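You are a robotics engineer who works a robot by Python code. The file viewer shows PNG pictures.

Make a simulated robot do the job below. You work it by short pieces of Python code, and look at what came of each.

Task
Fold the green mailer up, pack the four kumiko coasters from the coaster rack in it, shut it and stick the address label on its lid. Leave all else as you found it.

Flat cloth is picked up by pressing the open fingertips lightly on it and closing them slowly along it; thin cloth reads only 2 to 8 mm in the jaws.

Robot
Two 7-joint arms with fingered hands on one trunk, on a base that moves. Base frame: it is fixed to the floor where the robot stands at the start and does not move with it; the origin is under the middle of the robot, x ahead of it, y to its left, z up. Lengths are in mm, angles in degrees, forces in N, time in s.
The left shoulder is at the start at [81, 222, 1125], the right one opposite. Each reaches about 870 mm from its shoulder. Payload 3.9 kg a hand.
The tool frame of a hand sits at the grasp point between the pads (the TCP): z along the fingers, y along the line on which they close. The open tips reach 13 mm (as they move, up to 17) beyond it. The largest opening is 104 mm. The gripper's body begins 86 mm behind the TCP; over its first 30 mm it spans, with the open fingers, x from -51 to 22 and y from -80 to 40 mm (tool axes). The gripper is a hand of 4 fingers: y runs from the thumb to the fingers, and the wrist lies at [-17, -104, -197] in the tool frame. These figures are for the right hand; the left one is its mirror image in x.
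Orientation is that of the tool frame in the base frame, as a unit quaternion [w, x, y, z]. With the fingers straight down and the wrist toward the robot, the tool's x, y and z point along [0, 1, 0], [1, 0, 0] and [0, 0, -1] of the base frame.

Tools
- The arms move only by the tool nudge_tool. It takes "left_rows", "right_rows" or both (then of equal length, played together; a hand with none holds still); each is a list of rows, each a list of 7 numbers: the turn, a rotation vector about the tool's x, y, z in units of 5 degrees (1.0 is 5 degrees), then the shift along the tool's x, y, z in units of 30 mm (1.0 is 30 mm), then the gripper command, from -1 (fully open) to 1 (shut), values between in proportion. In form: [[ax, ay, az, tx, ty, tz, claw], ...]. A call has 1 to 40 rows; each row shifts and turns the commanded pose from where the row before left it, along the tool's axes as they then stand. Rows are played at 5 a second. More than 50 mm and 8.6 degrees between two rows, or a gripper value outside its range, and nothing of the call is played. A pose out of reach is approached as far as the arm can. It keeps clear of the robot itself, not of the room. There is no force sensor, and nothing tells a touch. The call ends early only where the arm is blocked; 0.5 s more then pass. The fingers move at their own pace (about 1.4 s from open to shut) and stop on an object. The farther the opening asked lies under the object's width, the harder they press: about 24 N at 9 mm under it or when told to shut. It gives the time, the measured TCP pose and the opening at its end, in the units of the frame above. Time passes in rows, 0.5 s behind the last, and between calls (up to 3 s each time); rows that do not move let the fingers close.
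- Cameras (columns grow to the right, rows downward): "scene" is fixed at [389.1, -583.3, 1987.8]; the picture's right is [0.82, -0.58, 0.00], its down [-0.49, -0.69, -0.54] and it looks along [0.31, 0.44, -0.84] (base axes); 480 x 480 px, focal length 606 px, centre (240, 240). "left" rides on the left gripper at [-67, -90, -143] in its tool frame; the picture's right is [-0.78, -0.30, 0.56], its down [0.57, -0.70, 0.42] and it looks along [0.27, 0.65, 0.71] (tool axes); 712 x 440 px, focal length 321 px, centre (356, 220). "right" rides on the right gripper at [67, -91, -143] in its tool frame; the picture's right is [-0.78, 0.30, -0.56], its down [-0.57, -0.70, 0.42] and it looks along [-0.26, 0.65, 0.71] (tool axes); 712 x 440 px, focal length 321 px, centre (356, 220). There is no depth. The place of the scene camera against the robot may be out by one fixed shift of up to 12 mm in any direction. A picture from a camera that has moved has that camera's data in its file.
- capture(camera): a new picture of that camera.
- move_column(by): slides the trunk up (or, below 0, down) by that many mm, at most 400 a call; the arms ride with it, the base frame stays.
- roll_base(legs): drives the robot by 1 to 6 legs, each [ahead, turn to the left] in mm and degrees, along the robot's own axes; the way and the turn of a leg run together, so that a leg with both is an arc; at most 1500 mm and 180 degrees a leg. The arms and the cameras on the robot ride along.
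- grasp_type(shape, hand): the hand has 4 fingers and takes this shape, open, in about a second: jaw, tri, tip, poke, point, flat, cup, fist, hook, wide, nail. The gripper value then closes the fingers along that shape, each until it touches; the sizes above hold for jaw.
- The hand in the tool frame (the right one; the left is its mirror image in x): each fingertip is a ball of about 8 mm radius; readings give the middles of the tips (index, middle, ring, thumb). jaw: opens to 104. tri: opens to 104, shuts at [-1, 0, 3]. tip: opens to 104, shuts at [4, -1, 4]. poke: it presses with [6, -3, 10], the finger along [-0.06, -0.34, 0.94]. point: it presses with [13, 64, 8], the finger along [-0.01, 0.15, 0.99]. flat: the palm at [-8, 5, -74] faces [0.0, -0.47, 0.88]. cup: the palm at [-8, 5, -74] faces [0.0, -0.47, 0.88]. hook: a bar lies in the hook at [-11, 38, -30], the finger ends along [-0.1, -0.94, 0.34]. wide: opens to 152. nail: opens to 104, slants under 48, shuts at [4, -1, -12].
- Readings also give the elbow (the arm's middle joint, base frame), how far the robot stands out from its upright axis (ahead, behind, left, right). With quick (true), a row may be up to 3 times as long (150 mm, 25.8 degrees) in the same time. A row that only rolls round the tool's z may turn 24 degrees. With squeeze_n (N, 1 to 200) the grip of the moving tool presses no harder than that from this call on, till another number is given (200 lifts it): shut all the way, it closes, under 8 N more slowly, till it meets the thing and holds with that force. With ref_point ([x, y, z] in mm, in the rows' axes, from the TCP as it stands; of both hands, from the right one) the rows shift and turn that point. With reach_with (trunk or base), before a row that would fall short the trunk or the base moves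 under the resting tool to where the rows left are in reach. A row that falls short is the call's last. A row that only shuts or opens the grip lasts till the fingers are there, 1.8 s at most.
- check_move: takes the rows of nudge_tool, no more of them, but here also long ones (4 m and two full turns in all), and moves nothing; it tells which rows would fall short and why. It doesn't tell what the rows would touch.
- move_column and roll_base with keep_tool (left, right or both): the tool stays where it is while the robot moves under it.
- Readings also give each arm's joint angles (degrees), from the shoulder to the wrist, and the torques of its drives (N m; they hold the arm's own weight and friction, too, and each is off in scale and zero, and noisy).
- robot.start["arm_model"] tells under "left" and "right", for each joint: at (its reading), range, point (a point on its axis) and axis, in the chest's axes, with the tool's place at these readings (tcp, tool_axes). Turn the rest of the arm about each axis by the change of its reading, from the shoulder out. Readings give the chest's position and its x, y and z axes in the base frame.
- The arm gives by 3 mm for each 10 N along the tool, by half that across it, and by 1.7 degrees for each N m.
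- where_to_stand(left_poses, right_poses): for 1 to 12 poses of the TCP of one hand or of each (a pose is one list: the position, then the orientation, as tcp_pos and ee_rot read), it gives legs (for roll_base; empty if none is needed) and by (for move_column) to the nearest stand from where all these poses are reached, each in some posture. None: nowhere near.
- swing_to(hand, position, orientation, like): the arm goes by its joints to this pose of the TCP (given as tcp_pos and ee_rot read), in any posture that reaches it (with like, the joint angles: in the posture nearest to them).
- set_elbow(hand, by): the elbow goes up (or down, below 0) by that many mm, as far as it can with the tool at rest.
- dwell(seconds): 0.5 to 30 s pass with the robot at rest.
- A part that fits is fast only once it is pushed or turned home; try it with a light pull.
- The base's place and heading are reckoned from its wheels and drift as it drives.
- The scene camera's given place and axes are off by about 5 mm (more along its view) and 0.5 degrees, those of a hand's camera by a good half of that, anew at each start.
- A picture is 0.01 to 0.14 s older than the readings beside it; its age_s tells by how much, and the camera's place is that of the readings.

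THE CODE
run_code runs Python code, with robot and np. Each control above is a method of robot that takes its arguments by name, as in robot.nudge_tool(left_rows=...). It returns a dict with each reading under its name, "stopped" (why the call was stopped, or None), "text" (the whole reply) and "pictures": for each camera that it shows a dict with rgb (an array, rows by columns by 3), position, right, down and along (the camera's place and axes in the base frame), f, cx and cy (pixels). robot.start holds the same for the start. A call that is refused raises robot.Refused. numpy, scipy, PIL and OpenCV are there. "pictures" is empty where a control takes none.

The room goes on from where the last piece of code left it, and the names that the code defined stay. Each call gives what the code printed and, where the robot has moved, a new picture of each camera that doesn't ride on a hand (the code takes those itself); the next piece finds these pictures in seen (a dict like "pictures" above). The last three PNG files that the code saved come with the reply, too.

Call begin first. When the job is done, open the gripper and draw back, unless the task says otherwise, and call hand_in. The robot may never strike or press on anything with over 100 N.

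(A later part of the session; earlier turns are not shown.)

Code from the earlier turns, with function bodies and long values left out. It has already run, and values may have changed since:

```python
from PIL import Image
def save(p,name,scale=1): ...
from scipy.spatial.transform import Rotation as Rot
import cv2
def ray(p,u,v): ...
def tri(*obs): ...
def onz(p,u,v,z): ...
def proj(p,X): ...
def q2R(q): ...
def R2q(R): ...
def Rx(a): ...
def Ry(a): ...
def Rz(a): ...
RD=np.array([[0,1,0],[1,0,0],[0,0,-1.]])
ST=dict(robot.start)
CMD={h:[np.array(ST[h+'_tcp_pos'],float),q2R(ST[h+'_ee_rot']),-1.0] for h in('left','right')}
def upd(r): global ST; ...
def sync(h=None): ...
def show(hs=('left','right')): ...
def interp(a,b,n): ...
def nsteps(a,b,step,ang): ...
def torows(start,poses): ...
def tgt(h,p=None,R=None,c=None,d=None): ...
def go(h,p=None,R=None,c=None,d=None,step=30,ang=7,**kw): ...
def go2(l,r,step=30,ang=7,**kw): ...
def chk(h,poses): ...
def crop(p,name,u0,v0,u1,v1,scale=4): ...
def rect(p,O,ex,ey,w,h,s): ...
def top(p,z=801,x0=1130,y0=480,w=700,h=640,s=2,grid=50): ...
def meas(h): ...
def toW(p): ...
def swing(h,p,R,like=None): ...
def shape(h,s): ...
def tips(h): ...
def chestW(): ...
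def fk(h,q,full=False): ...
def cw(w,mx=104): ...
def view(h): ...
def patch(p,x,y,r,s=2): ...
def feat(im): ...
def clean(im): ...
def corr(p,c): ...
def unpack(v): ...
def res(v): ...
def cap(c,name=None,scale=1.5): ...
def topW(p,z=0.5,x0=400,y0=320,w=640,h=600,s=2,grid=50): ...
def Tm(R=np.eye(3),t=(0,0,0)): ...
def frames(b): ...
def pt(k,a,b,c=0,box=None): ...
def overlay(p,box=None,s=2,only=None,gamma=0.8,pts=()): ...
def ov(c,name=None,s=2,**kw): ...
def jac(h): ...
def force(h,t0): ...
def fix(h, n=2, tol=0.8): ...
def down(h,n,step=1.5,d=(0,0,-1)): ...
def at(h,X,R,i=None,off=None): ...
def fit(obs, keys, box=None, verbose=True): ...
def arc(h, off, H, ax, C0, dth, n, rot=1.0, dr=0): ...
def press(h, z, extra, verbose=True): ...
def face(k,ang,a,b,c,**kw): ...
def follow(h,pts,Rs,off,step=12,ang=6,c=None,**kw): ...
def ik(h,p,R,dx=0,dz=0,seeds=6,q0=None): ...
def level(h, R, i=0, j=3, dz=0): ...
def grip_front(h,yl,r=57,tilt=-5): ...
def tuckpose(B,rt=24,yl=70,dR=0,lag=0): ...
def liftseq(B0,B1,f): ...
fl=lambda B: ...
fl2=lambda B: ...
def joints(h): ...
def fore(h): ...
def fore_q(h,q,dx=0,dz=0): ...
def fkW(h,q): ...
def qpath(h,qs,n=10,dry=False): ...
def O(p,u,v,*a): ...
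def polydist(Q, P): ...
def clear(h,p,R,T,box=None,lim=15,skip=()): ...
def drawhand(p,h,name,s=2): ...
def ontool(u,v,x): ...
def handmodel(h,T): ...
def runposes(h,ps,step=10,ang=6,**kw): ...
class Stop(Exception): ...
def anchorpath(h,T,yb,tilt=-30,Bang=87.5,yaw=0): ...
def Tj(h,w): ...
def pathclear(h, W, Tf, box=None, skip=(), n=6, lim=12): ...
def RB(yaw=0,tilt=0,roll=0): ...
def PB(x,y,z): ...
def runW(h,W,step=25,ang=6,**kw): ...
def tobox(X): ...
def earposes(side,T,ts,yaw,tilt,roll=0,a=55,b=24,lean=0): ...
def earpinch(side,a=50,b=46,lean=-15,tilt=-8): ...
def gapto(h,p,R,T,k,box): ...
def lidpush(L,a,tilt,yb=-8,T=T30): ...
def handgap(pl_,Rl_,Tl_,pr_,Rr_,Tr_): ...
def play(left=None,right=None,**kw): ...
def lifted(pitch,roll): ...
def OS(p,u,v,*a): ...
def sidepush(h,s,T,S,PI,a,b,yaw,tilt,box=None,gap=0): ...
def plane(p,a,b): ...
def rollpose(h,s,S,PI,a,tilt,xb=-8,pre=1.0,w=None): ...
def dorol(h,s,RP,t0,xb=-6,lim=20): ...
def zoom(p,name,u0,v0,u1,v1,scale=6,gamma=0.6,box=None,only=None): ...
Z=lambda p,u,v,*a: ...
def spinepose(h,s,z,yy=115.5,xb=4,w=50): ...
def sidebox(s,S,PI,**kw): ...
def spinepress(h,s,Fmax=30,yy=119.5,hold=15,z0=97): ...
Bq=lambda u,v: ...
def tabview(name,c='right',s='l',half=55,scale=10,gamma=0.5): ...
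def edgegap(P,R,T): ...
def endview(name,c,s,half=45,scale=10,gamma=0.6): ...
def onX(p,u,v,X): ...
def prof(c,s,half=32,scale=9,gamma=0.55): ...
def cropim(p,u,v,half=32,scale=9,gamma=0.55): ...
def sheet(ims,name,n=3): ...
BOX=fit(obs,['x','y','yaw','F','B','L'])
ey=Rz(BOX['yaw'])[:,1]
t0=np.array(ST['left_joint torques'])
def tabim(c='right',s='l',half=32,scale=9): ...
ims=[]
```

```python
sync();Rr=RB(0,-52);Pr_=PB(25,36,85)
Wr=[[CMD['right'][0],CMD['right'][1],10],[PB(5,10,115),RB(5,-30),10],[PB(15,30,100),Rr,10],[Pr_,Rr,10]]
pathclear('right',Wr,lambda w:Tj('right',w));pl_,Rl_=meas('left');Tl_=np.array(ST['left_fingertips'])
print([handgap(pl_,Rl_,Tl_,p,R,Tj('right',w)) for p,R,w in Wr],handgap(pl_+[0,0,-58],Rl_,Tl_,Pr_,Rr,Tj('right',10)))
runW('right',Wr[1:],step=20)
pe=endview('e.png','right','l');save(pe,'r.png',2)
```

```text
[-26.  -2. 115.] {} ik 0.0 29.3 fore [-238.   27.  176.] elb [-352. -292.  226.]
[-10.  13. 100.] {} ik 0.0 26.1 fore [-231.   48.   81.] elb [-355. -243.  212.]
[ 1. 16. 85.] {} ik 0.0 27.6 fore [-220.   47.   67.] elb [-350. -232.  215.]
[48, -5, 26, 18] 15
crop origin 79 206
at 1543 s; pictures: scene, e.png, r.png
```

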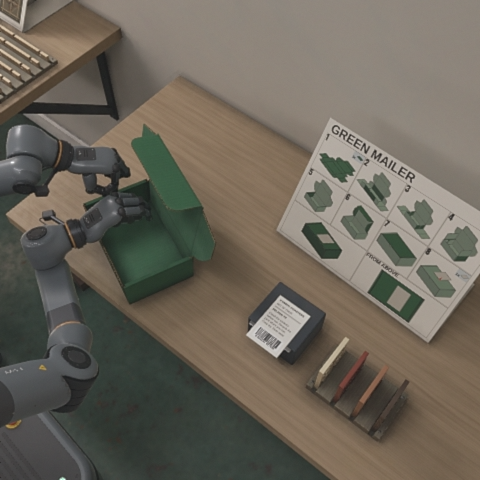

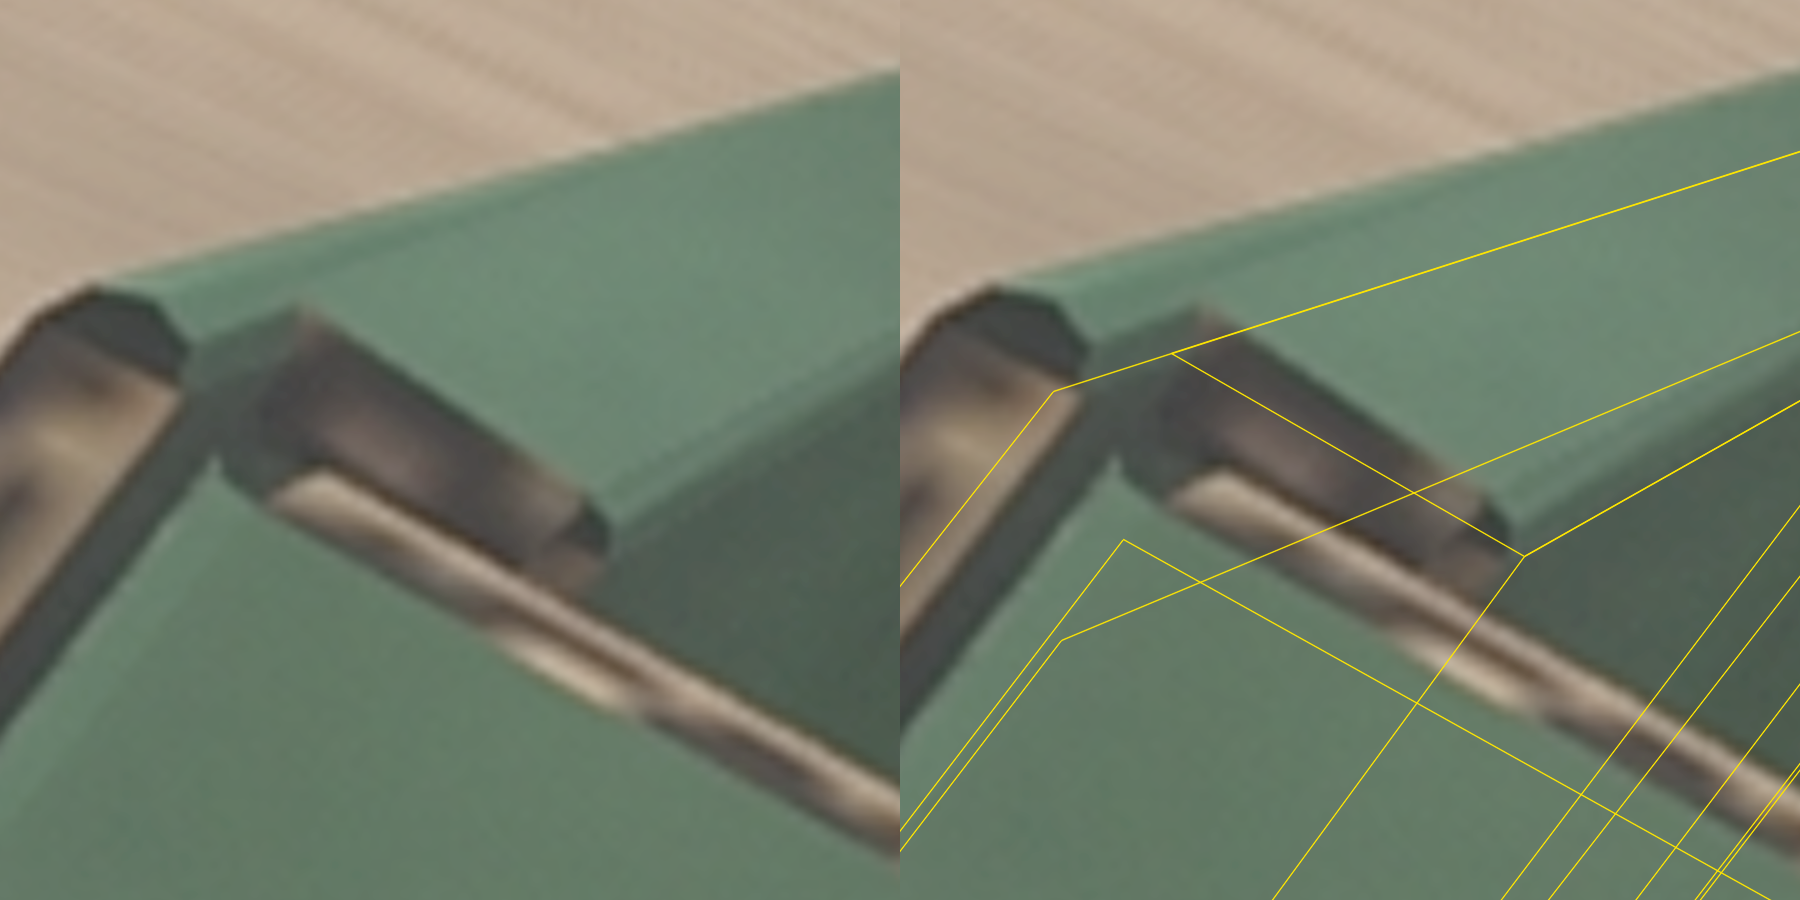

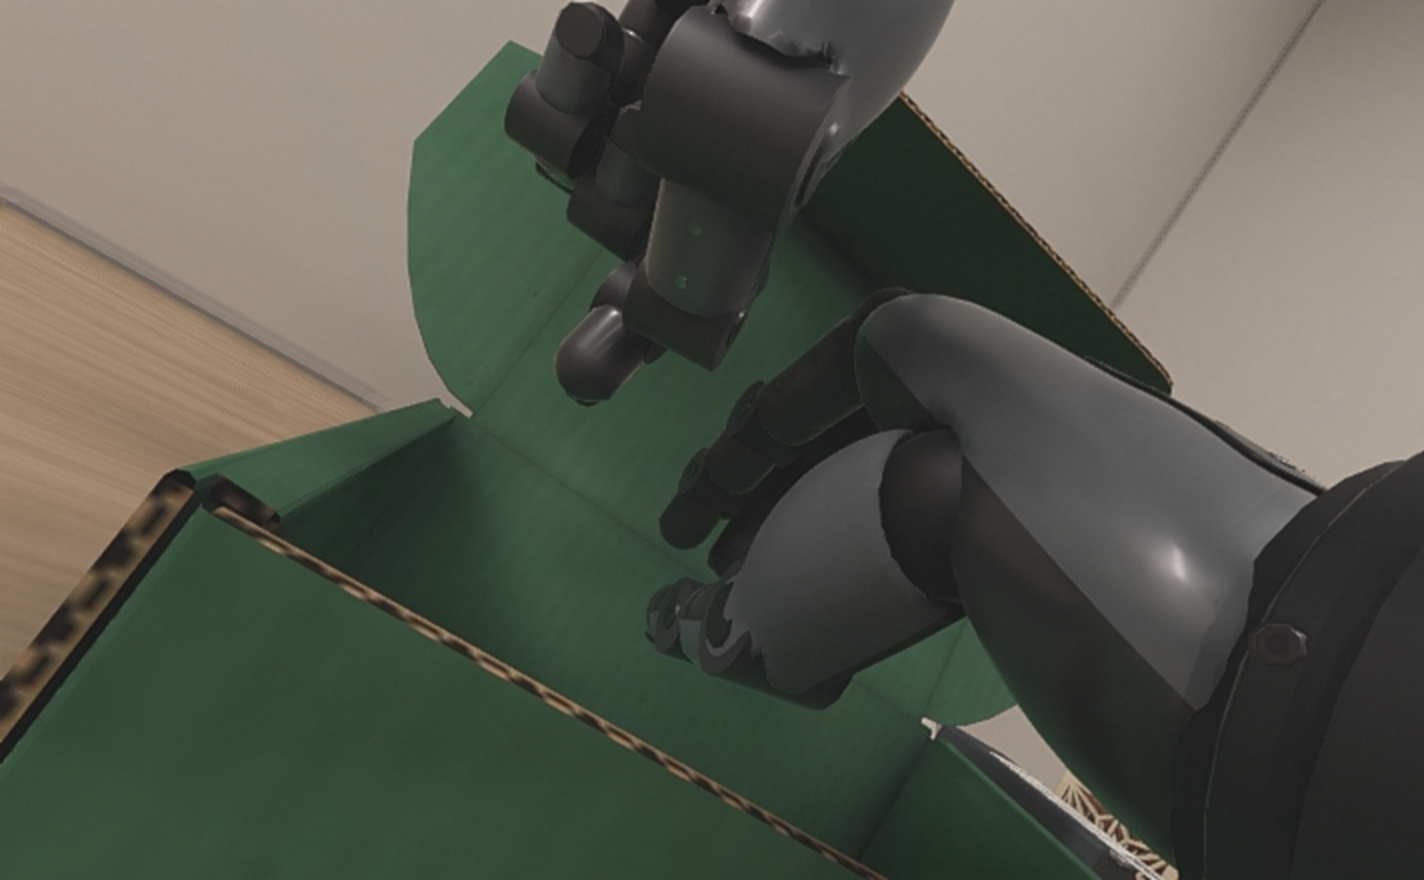

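```python
BOX.update(Pl=93,Il=86)
sync();go('left',d=Rz(BOX['yaw'])@np.array([-20,70,50]),step=20);shape('left','jaw');go('left',c=cw(30))
def hg(h,W,Tf=None):
    o='left' if h=='right' else 'right';po,Ro=meas(o);To=np.array(ST[o+'_fingertips']);out=[]
    for a,b in zip(W,W[1:]):
        m=1e9
        for t in np.linspace(0,1,6):
            R=Rot.from_rotvec(Rot.from_matrix(b[1]@a[1].T).as_rotvec()*t).as_matrix()@a[1];p=a[0]+(b[0]-a[0])*t;T=(Tf or (lambda w:Tj(h,w)))(a[2]+(b[2]-a[2])*t)
            m=min(m,handgap(p,R,T,po,Ro,To) if h=='left' else handgap(po,Ro,To,p,R,T))
        out.append(m)
    return out
def RW(yaw=0,tilt=0,roll=0): return Rx(roll)@Rz(yaw)@Ry(tilt)@RD
Wr=[[CMD['right'][0],CMD['right'][1],10],[PB(-10,10,125),RB(0,-45),10],[PB(-60,-100,170),RB(10,-20),10],[np.array([-70,-330,210.]),RW(0,-10),10],[np.array([-20,-560,200.]),RW(0,-10),10]]
pathclear('right',Wr,lambda w:Tj('right',w));g=hg('right',Wr);print(g)
if min(g)>15:
    runW('right',Wr[1:],step=35);show()
    p1=cap('right','r.png',2)
```

```text
[-40.   2. 125.] {} ik 0.0 25.9 fore [-258.   49.  130.] elb [-381. -263.  194.]
[-122.  -86.  170.] {} ik 0.0 16.9 fore [-314.  -46.  273.] elb [-466. -334.  169.]
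[ -70. -330.  210.] {} ik 0.0 19.8 fore [-226. -292.  365.] elb [-506. -427.  222.]
[ -20. -560.  200.] {} ik 0.0 57.8 fore [-159. -515.  374.] elb [-499. -497.  351.]
[88, 91, 165, 405]
left p [  6.7 152.7 164.2] err [ 1.3 -1.3  0. ] rerr [-0.   0.   0.2] w 29.5 q [ 22.4  39.9 -21.9 109.   44.3 -54.5   4.8]
right p [ -17.4 -562.3  198.1] err [ 2.6 -2.3 -1.9] rerr [ 0.3  0.1 -0.1] w 9.4 q [ 18.7  84.7 -21.6  85.6  83.5 -39.2   4. ]
t 1552.0 stopped None
at 1552 s; pictures: scene, r.png
```

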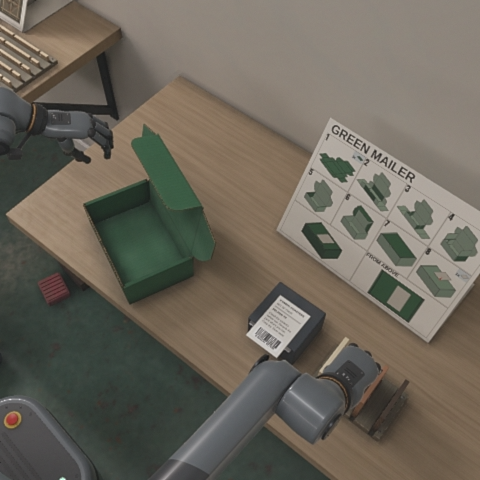

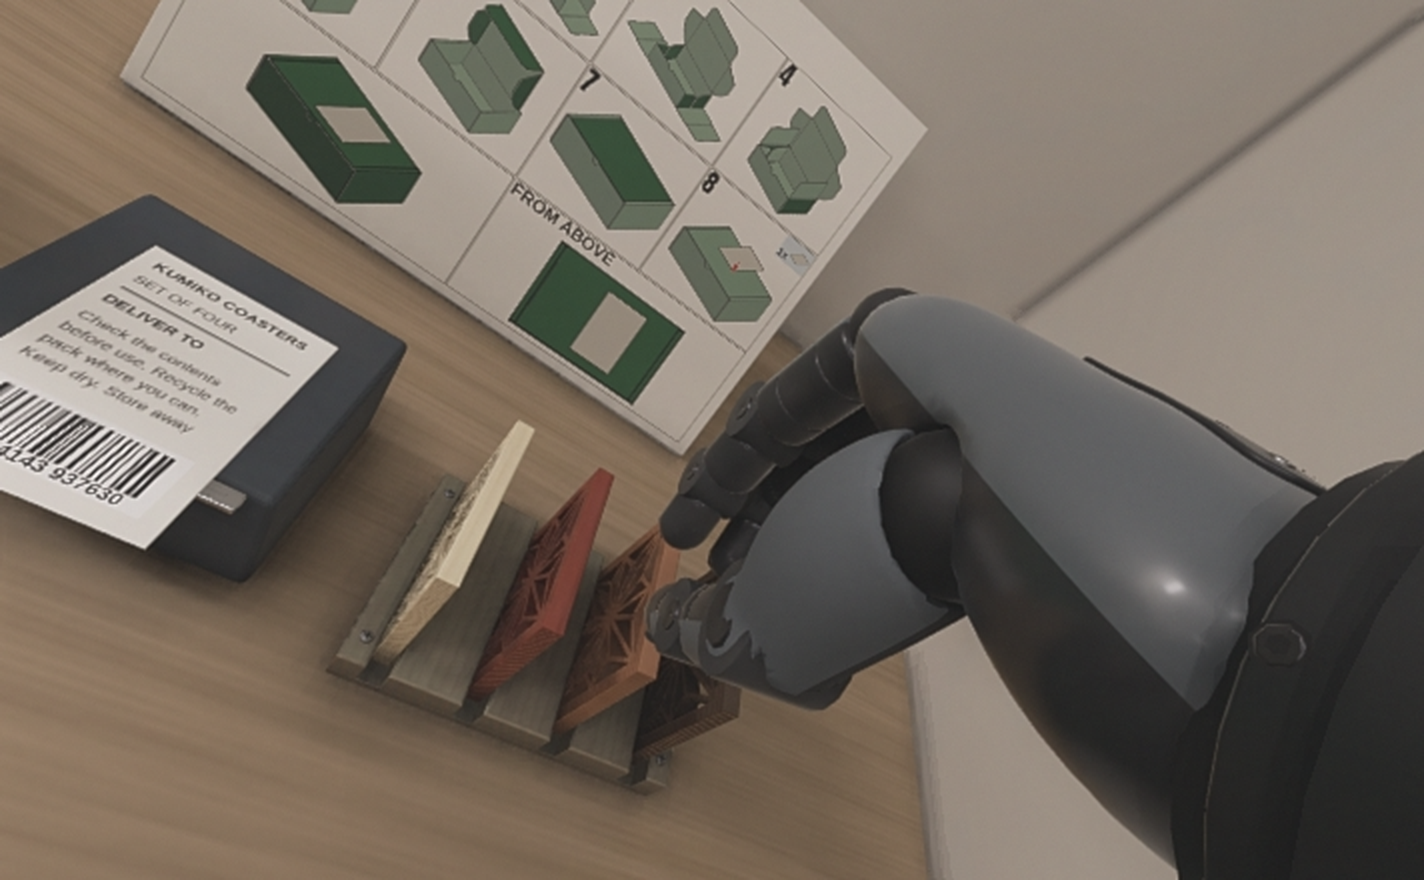

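```python
go('right',p=[10,-690,185],R=RW(0,-10),step=30);p2=cap('right','r.png',2)
go('right',p=[70,-600,185],R=RW(60,-10),step=30);p3=cap('right','r2.png',2);show()
```

```text
STOPPED None  ['right hand out of reach, approached as far as the arm can: row 5 (row 5: the arm is stretched; short by 9.0 mm and 0.0 degrees)']
left p [  6.3 153.  164.5] err [ 0.8 -1.   0.3] rerr [ 0.  -0.1  0.2] w 29.5 q [ 22.4  39.8 -21.9 109.   44.3 -54.5   4.8]
right p [   9.8 -681.2  182.3] err [-0.2  8.8 -2.7] rerr [0.2 0.  0. ] w 9.4 q [ 54.8  63.1 -23.5  23.9  90.  -54.8 -43.5]
t 1553.5 stopped None
Traceback (most recent call last):
  File "code220", line 2, in <module>
    go('right',p=[10,-690,185],R=RW(0,-10),step=30);p2=cap('right','r.png',2)
    ~~^^^^^^^^^^^^^^^^^^^^^^^^^^^^^^^^^^^^^^^^^^^^^
  File "code3", line 54, in go
    return play(**{h:interp(CMD[h],b,n)},**kw)
  File "code117", line 12, in play
    print('STOPPED',r['stopped'],head,[l for l in r['text'].split('\n') if 'short' in l]);show();sync();raise Stop(r['stopped'])
                                                                                                        ^^^^^^^^^^^^^^^^^^^^^^^^
Stop: None
at 1554 s; pictures: scene
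```

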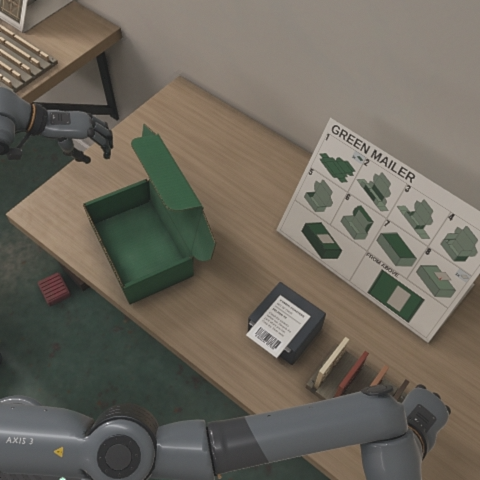

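```python
sync()
go2(tgt('left',d=[-110,30,20]),tgt('right',p=[-110,-600,200]))
upd(robot.roll_base(legs=[[100,0]]));sync();show();print(chestW()[0])
go('right',p=[-20,-575,185],R=RW(0,-10),step=30);p1=cap('right','r.png',2)
go('right',p=[10,-700,175],R=RW(0,-10),step=30);p2=cap('right','r2.png',2)
```

```text
left p [ -3.6 183.5 184.2] err [0. 0. 0.] rerr [0. 0. 0.] w 29.5 q [  2.5  48.  -11.4 132.9  45.1 -57.7   8.7]
right p [  -7.3 -597.7  197.4] err [0. 0. 0.] rerr [0. 0. 0.] w 9.4 q [-30.3  98.8  14.9  93.9 104.7 -28.5  -7. ]
t 1557.0 stopped None
[-534.2    0.1  416.2]
at 1559 s; pictures: scene, r.png, r2.png
```

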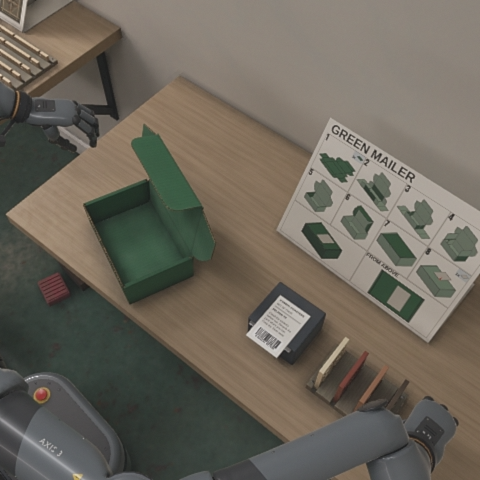

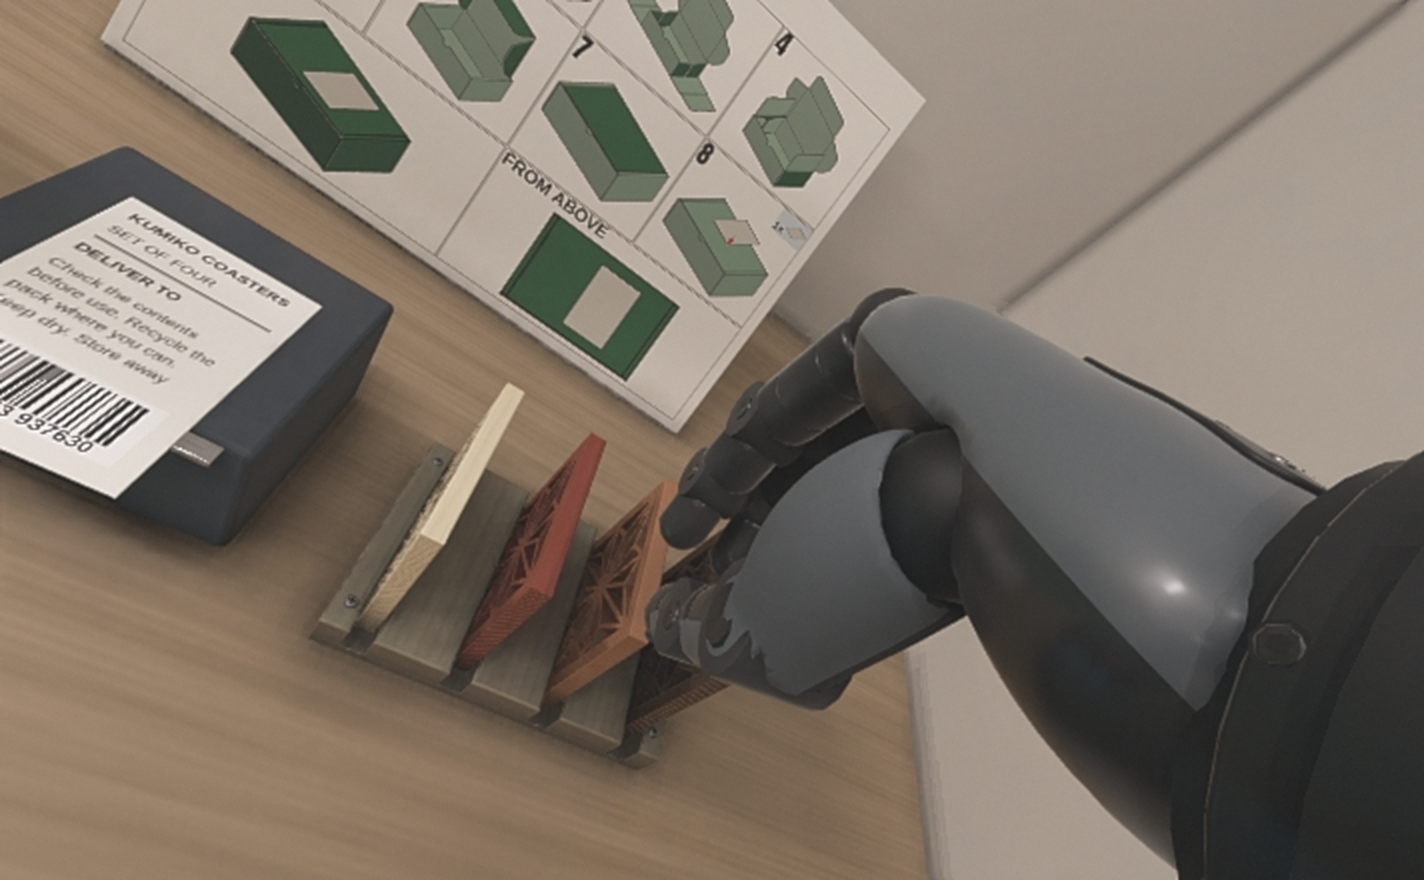

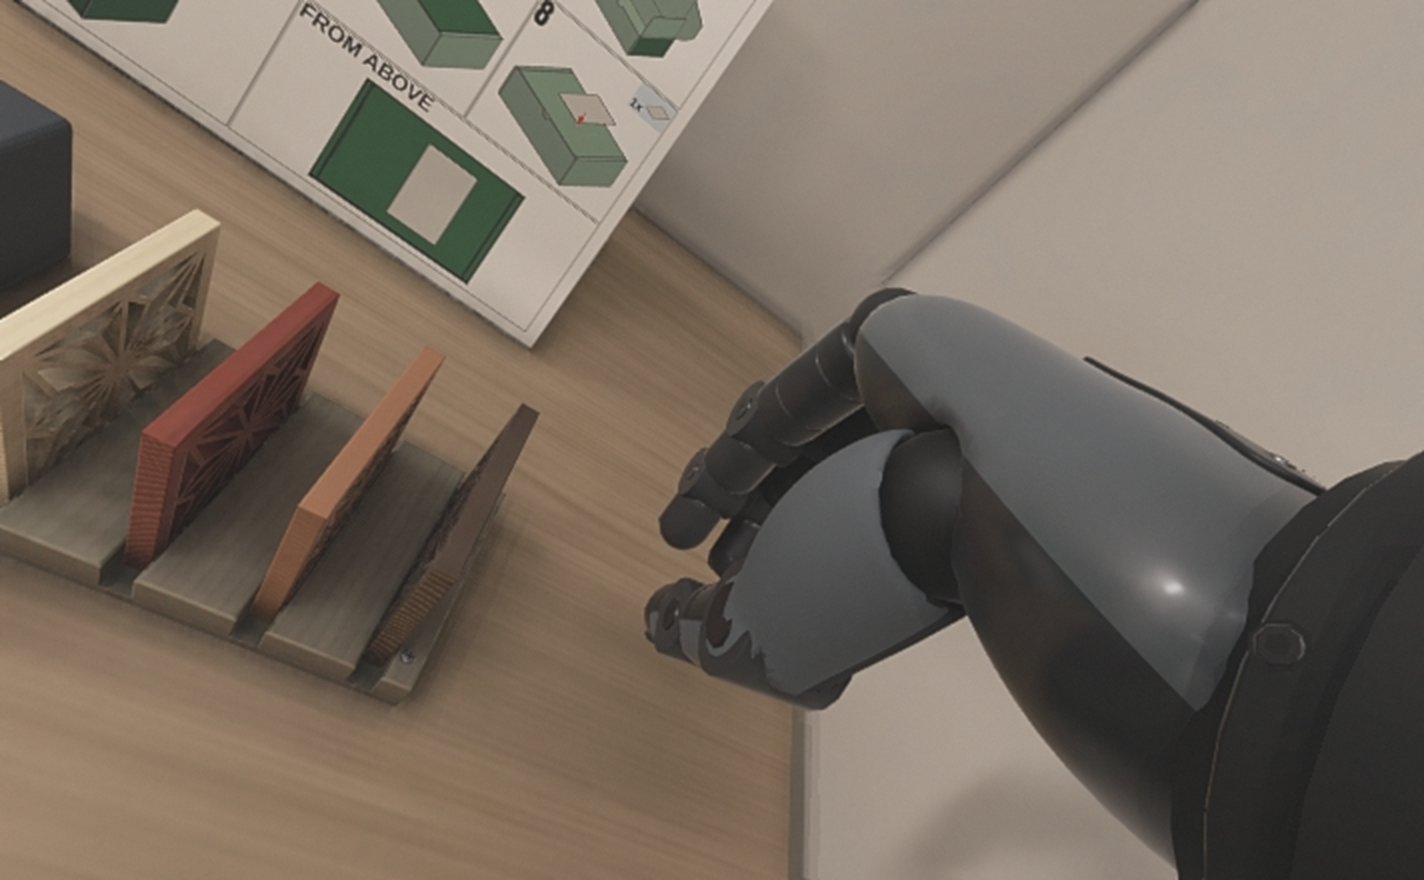

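```python
def t2(a,b): 
    x,e=tri((p1,a[0]/2,a[1]/2),(p2,b[0]/2,b[1]/2));return x.round(1),e
print('cream back L',t2((509,383),(197,209)),'R',t2((524,393),(220,224)))
print('red back L',t2((591,433),(320,282)),'R',t2((606,442),(339,295)))
print('red front L',t2((527,585),(141,431)),'R',t2((547,597),(176,448)))
print('orange back L',t2((669,480),(428,347)),'front L',t2((625,632),(299,503)))
print('rack FR bottom',t2((641,768),(397,706)),'rack FR top',t2((646,759),(411,690)))
for z in(100,):
  for n,pp,L in(('cream',p1,[(509,383),(524,393),(443,544),(421,532)]),('red',p2,[(320,282),(339,295),(176,448),(141,431)]),('orange',p2,[(428,347),(445,358),(327,517),(299,503)]),('brown',p2,[(523,403),(539,413),(454,581),(430,567)])):
    pass
print('rack',[onz(p1,u/2,v/2,-2).round() for u,v in((310,637),(641,768))],[onz(p1,u/2,v/2,14).round() for u,v in((319,620),(435,443),(646,759))])
```

```text
cream back L (array([  89.5, -499.3,   93.9]), [0.0, 0.0]) R (array([  90.4, -507.4,   93.2]), [0.0, 0.0])
red back L (array([  95.2, -544.1,   92.3]), [0.2, 0.2]) R (array([  94.5, -552.5,   93.4]), [0.1, 0.1])
red front L (array([   5.9, -551.3,   90.6]), [0.0, 0.0]) R (array([   6.9, -560.7,   89.7]), [0.4, 0.4])
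orange back L (array([  97. , -590.1,   94.6]), [0.1, 0.1]) front L (array([  11.1, -596.7,   90.3]), [0.3, 0.3])
rack FR bottom (array([   5.5, -665.9,    0.3]), [0.5, 0.5]) rack FR top (array([  12.7, -667.7,   -0.4]), [0.8, 0.8])
rack [array([ -11., -496.,   -2.]), array([   7., -667.,   -2.])] [array([  -9., -495.,   14.]), array([ 101., -485.,   14.]), array([   5., -660.,   14.])]
at 1559 s; pictures: none, as the robot has not moved
```

```python
CO={}
for n,pp,L in(('cream',p1,[(509,383),(524,393),(443,544),(421,532)]),('red1',p1,[(591,433),(606,442),(547,597),(527,585)]),('red',p2,[(320,282),(339,295),(176,448),(141,431)]),('orange',p2,[(428,347),(445,358),(327,517),(299,503)]),('brown',p2,[(523,403),(539,413),(454,581),(430,567)])):
    X=np.array([onz(pp,u/2,v/2,92) for u,v in L]);d=(X[0]+X[1]-X[2]-X[3])/2
    CO[n]=(X.mean(0),np.degrees(np.arctan2(d[1],d[0])));print(n,X.mean(0).round(1),round(CO[n][1],1),np.linalg.norm(d).round(1),np.linalg.norm(X[0]-X[1]).round(1),np.linalg.norm(X[2]-X[3]).round(1))
for n in('cream','brown'):
    c,a=CO[n]
    for yaw in(-90,90):
        R=RW(a+yaw,0);P=c+[0,0,-20]-R@np.array([-4,0,3]);e=ik('right',P,R,seeds=4);print(n,yaw,e[0],e[1].round(),e[2],[x.round() for x in fore_q('right',e[1])],clear('right',P,R,Tj('right',30)))
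```

```text
cream [  46.6 -507.6   92. ] 5.4 90.5 8.1 8.8
red1 [  50.4 -552.    92. ] 4.5 91.0 8.7 9.2
red [  50.7 -552.3   92. ] 5.5 90.5 8.2 9.7
orange [  55.3 -597.5   92. ] 5.1 89.5 7.9 9.1
brown [  59.3 -642.1   92. ] 4.9 90.8 8.2 9.2
cream -90 0.0 [ 31.  61. -40.  83.  32. -91. 108.] 23.8 [array([   1., -360.,  236.]), array([-322., -450.,  303.])] {'printer': (10, 'thumb')}
cream 90 15.4 [  58.   50.  -30.   21.   91.  -98. -118.] 16.6 [array([  74., -549.,  311.]), array([-224., -388.,  361.])] {'printer': (11, 'mid')}
brown -90 0.0 [ 39.  60. -42.  55.  36. -74.  91.] 40.7 [array([  32., -490.,  234.]), array([-296., -441.,  320.])] {}
brown 90 73.7 [  55.   58.  -33.   21.   91.  -88. -127.] 18.5 [array([  28., -616.,  325.]), array([-248., -419.,  369.])] {}
at 1559 s; pictures: none, as the robot has not moved
```

```python
print(BOX)
for yaw,cx,cy in((-90,0,35),(-90,-10,35),(-90,-5,20),(-80,-5,30),(-70,-5,30),(0,-3,0),(0,-3,30)):
    R=RB(yaw,0);T=Tj('left',98)
    for z in(9.5,40,95):
        P=PB(cx,cy,z)-R@np.array([5,0,2.5]);print(yaw,cx,cy,z,clear('left',P,R,T,lim=12,skip=('floor',)))
```

```text
{'x': np.float64(-33.8), 'y': np.float64(-10.3), 'z': -0.5, 'yaw': -18.4, 'F': 87.8, 'B': 85.1, 'L': -8.5, 'T': 86.6, 'EFl': 90, 'EFr': 90, 'EBl': 90, 'EBr': 90, 'Sl': 90, 'Sr': 90, 'Pl': 93, 'Pr': 94, 'Il': 86, 'Ir': 85, 'Wl': 0, 'Wr': 0, 'roll': 0}
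-90 0 35 9.5 {'Il': (9, 'thumb'), 'table': (2, 'mid')}
-90 0 35 40 {'Pl': (12, 'thumb'), 'Il': (11, 'thumb')}
-90 0 35 95 {'T': (10, 'wrist')}
-90 -10 35 9.5 {'Il': (9, 'thumb'), 'table': (2, 'mid')}
-90 -10 35 40 {'Pl': (12, 'thumb'), 'Il': (11, 'thumb')}
-90 -10 35 95 {}
-90 -5 20 9.5 {'table': (2, 'mid')}
-90 -5 20 40 {}
-90 -5 20 95 {}
-80 -5 30 9.5 {'table': (2, 'mid')}
-80 -5 30 40 {}
-80 -5 30 95 {}
-70 -5 30 9.5 {'table': (2, 'mid')}
-70 -5 30 40 {}
-70 -5 30 95 {}
0 -3 0 9.5 {'F': (7, 'thumb'), 'table': (2, 'mid')}
0 -3 0 40 {'F': (8, 'thumb')}
0 -3 0 95 {}
0 -3 30 9.5 {'F': (7, 'thumb'), 'table': (2, 'mid')}
0 -3 30 40 {'F': (8, 'thumb')}
0 -3 30 95 {}
at 1559 s; pictures: none, as the robot has not moved
```

```python
CP={'cream':np.array([46.6,-507.6,92]),'red':np.array([50.5,-552.2,92]),'orange':np.array([55.3,-597.5,92]),'brown':np.array([59.3,-642.1,92])};CA=5.1
GO=np.array([-4,0,3.])
def copose(n,dz=0): R=RW(CA-90,0);return CP[n]+[0,0,-18+dz]-R@GO,R
def cobox(c,R,s=45,t=4.5):
    # R: columns = two in-plane axes, normal
    return [c+R@np.array([a*s,b*s,k*t]) for k in(-1,1) for a,b in((-1,-1),(1,-1),(1,1),(-1,1))]
def drawbox(im,p,X,s=2,col=(0,255,255)):
    for i,j in [(0,1),(1,2),(2,3),(3,0),(4,5),(5,6),(6,7),(7,4),(0,4),(1,5),(2,6),(3,7)]:
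        cv2.line(im,tuple(int(x) for x in proj(p,X[i])*s),tuple(int(x) for x in proj(p,X[j])*s),col,1,cv2.LINE_AA)
RC=Rz(CA)@np.array([[1,0,0],[0,0,-1],[0,1,0.]])
def rackview(c,name,names):
    p=cap(c);im=overlay(p,only=[],gamma=0.7)
    for n in names: drawbox(im,p,cobox(CP[n]-[0,0,45],RC))
    Image.fromarray(im).save(name);return p
P,R=copose('brown',45)
runW('right',[[np.array([40,-660,170.]),RW(-40,-5),20],[P,R,20]],step=25);fix('right');show(['right'])
p=rackview('right','r.png',CP)
```

```text
right p [  63.7 -643.6  121.1] err [ 0.4 -1.8 -0.9] rerr [-0.1  0.   0. ] w 19.1 q [ 38.5  63.  -37.2  60.3  36.  -79.8  89.1]
t 1563.9 stopped None
at 1564 s; pictures: scene, r.png
```

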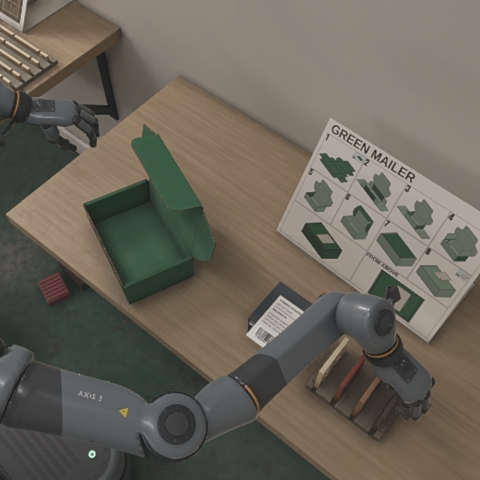

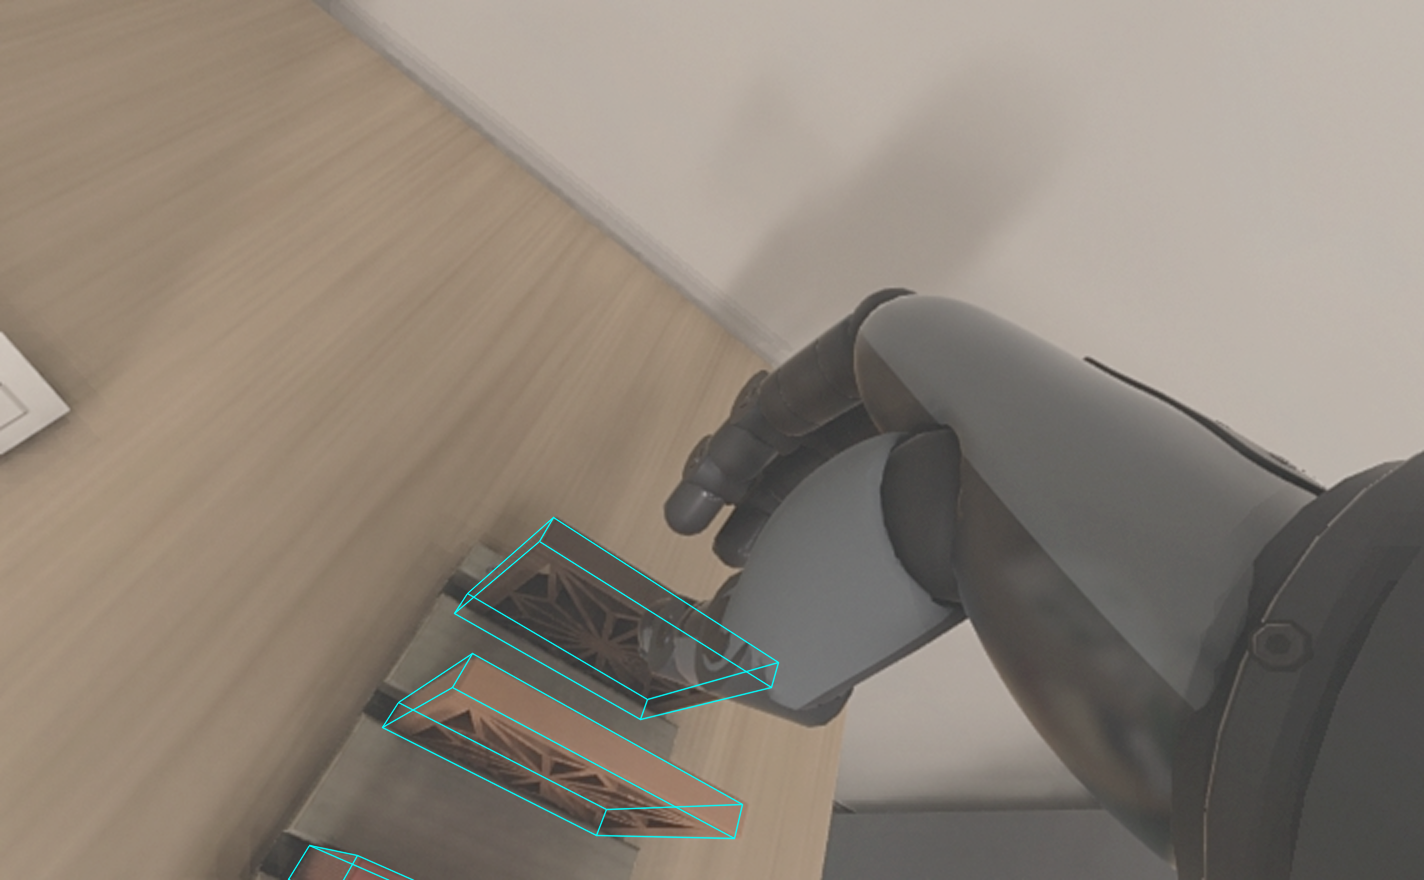

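```python
def pick(n):
    P,R=copose(n,22);go('right',p=P,R=R,c=cw(20),step=12);fix('right')
    P,R=copose(n,0);go('right',d=[0,0,-22],step=6);e=meas('right')[0]-P;print('err',e.round(1))
    go('right',c=1.0,squeeze_n=15);go('right');print('w',ST['right_gripper_width'],np.array(ST['right_fingertips']).round(1).tolist())
    sync('right');t0=np.array(ST['right_joint torques'])
    go('right',d=[0,0,8],step=4);print(force('right',t0),ST['right_gripper_width'])
    go('right',d=[0,0,24],step=8);print(force('right',t0),ST['right_gripper_width'])
pick('brown');p=rackview('right','r.png',CP)
```

```text
err [-0.8 -0.3 -0.6]
w 4.1 [[6.8, 8.3, 3.5], [-11.2, 9.4, 4.4], [-30.5, 8.0, 0.1], [0.6, -12.1, 2.8]]
[-1.9  0.7  0.7] 3.9
[-1.3  1.5  0.9] 3.9
at 1570 s; pictures: scene, r.png
```

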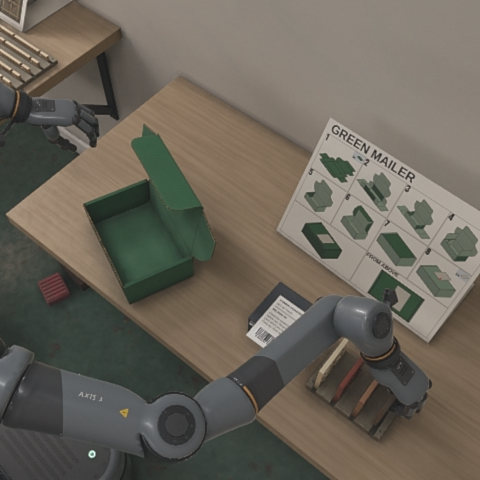

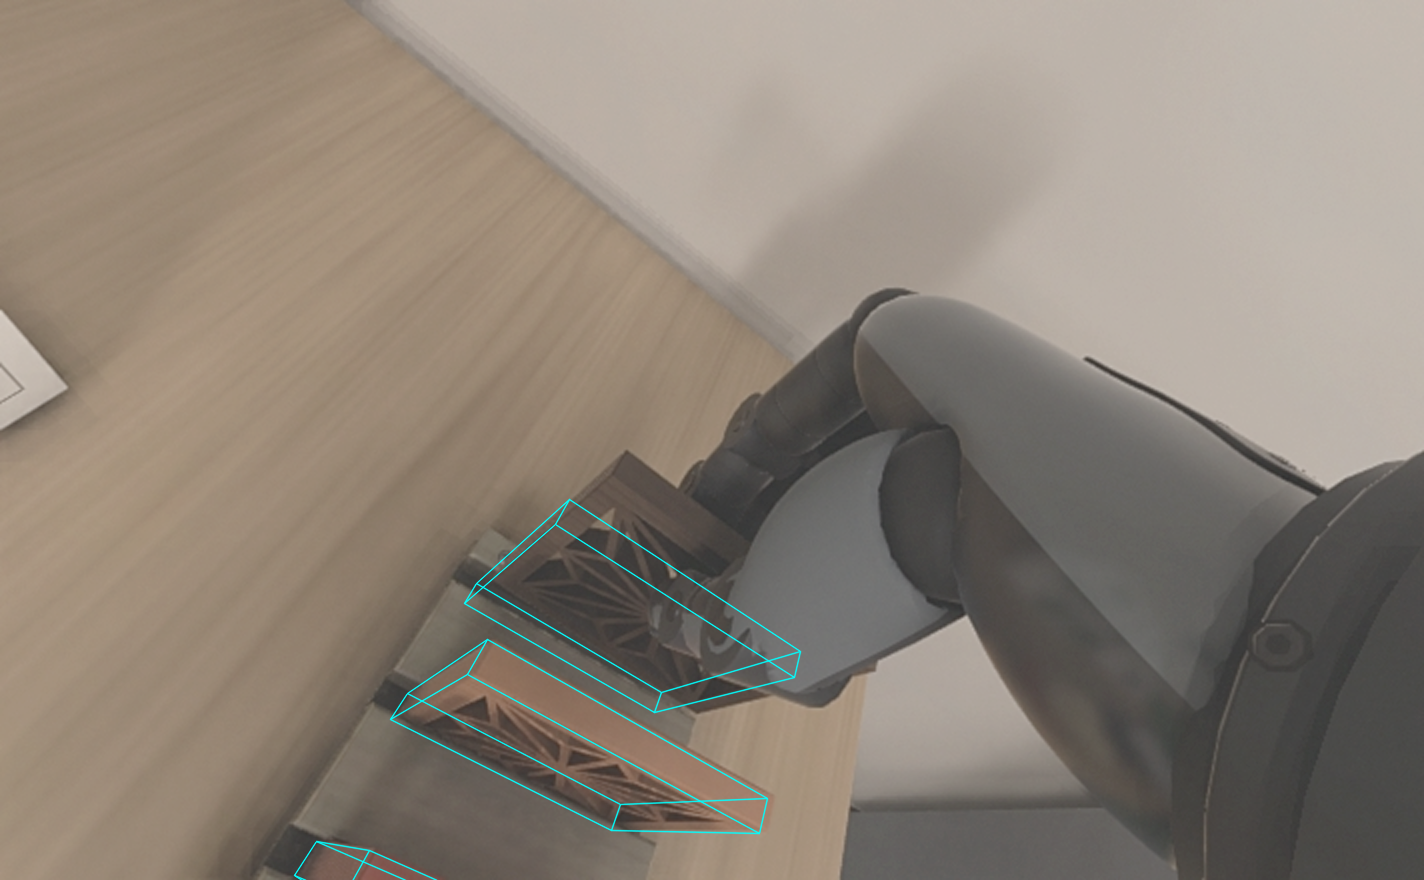

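```python
CT=np.array([-4,-1.5,30.]);RT=np.array([[1,0,0],[0,0,-1],[0,1,0.]])  # in-plane axes x,z ; normal
HC=np.array([-80,-250,150.]);HY=35
def hopose(c,yaw,tilt): R=RW(yaw,tilt);return [np.array(c,float)-R@CT,R,0]
def WHO(n): 
    P,R=copose(n,125)
    return [[P,R,0],hopose([0,-520,185],-50,-15),hopose([-50,-400,185],-5,-45),hopose([-80,-300,170],25,-75),hopose(HC,HY,-90)]
W=[[CMD['right'][0],CMD['right'][1],0]]+WHO('brown')
pathclear('right',W,lambda w:Tj('right',5));print(hg('right',W))
qq=ST['right_joint angles']
for p_,R_,_ in W:
    e=ik('right',p_,R_,q0=qq,seeds=1);qq=e[1];print(e[0],qq.round(),np.min(cobox(p_+R_@CT,R_@RT),0).round())
Rl=RW(HY-90,0);Pl_=HC-Rl@np.array([5,0,2.5]);print(ik('left',Pl_,Rl,seeds=2),clear('left',Pl_,Rl,Tj('left',104)),handgap(Pl_,Rl,Tj('left',104),W[-1][0],W[-1][1],Tj('right',5)))
r=chk('right',W[1:])
```

```text
[  63. -642.  202.] {} ik 0.0 26.9 fore [  39. -490.  362.] elb [-302. -460.  360.]
[  -1. -513.  214.] {} ik 0.0 27.8 fore [-122. -368.  331.] elb [-442. -484.  295.]
[ -70. -394.  207.] {} ik 0.0 12.1 fore [-288. -363.  218.] elb [-628. -397.  244.]
[-108. -308.  179.] {} ik 0.0 28.1 fore [-308. -363.   98.] elb [-629. -360.  215.]
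[-107. -264.  152.] {'table': (7, 'wrist')} ik 17.0 0.0 fore [-232. -430.   48.] elb [-292. -459.  383.]
[651, 509, 483, 458, 419]
0.0 [ 38.  62. -37.  59.  35. -79.  89.] [  13. -650.   33.]
0.0 [ 42.  67. -33.  65.  37. -88.  85.] [  14. -649.  127.]
0.0 [ -1.  68.  -3. 116.  18. -82.  76.] [ -45. -561.  140.]
0.0 [-43.  51.  11. 127. -46. -15.  97.] [ -89. -448.  150.]
0.0 [-35.  18.   7. 111. -24.  48.  50.] [-139. -360.  154.]
0.0 [-25.  15.   1.  94. -19.  69.  43.] [-143. -313.  146.]
(0.0, array([ 65.1,   8.6, -71.1,  95. ,  39.8, -67.3,  42.8]), 31.6) {} 14
every row is in reach
right fingertips at the last pose, as now bent (base frame): [[611.0, -111.0, 960.0], [624.0, -124.0, 960.0], [635.0, -139.0, 959.0], [615.0, -117.0, 940.0]]
at 1570 s; pictures: scene
```

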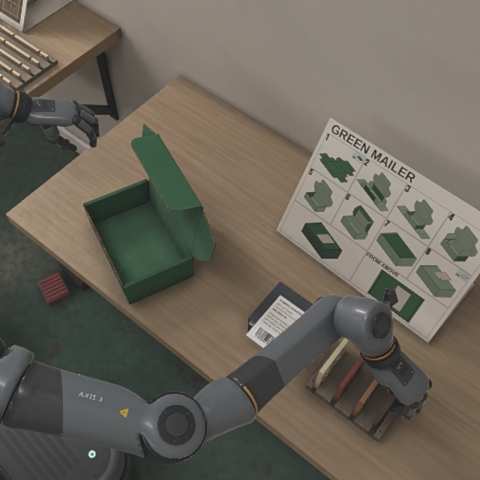

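```python
runposes('right',W[1:2],step=15);runposes('right',W[2:],step=22,ang=6);fix('right');show(['right'])
Wl=[[CMD['left'][0],CMD['left'][1],30],[np.array([-90,40,215.]),RW(HY-85,0),80],[np.array([-100,-130,225.]),Rl,104],[Pl_+[0,0,60],Rl,104]]
pathclear('left',Wl,lambda w:Tj('left',w));g=hg('left',Wl);print(g)
if min(g)>20:
    runW('left',Wl[1:],step=30);fix('left');show(['left'])
def coview(c,name,cc=None,RR=None):
    p=cap(c);im=overlay(p,only=[],gamma=0.7)
    if cc is None: pr_,Rr_=meas('right');cc=pr_+Rr_@CT;RR=Rr_@RT
    drawbox(im,p,cobox(cc,RR));Image.fromarray(im).save(name);return p
pl=coview('left','l.png');pr=coview('right','r.png')
```

```text
right p [-107.3 -264.7  152.8] err [-0.5 -0.7  1.3] rerr [-0.3  0.2 -0.2] w 3.7 q [-25.2  12.5   2.7  94.7 -21.8  69.5  44.8]
t 1579.4 stopped None
[-90.  40. 215.] {} ik 0.0 5.8 fore [-199.  104.  401.] elb [-313.  361.  206.]
[-100. -130.  225.] {} ik 0.0 22.3 fore [-204.  -43.  402.] elb [-218.  264.  253.]
[ -84. -253.  212.] {} ik 0.0 32.6 fore [-186. -156.  384.] elb [-175.  182.  329.]
[245, 83, 42]
left p [ -81.9 -254.9  214.1] err [ 2.2 -2.1  1.6] rerr [ 0.  -0.1  0. ] w 102.9 q [ 68.9   8.  -64.4  97.3  44.1 -74.3  41.3]
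t 1584.3 stopped None
at 1584 s; pictures: scene, l.png, r.png
```

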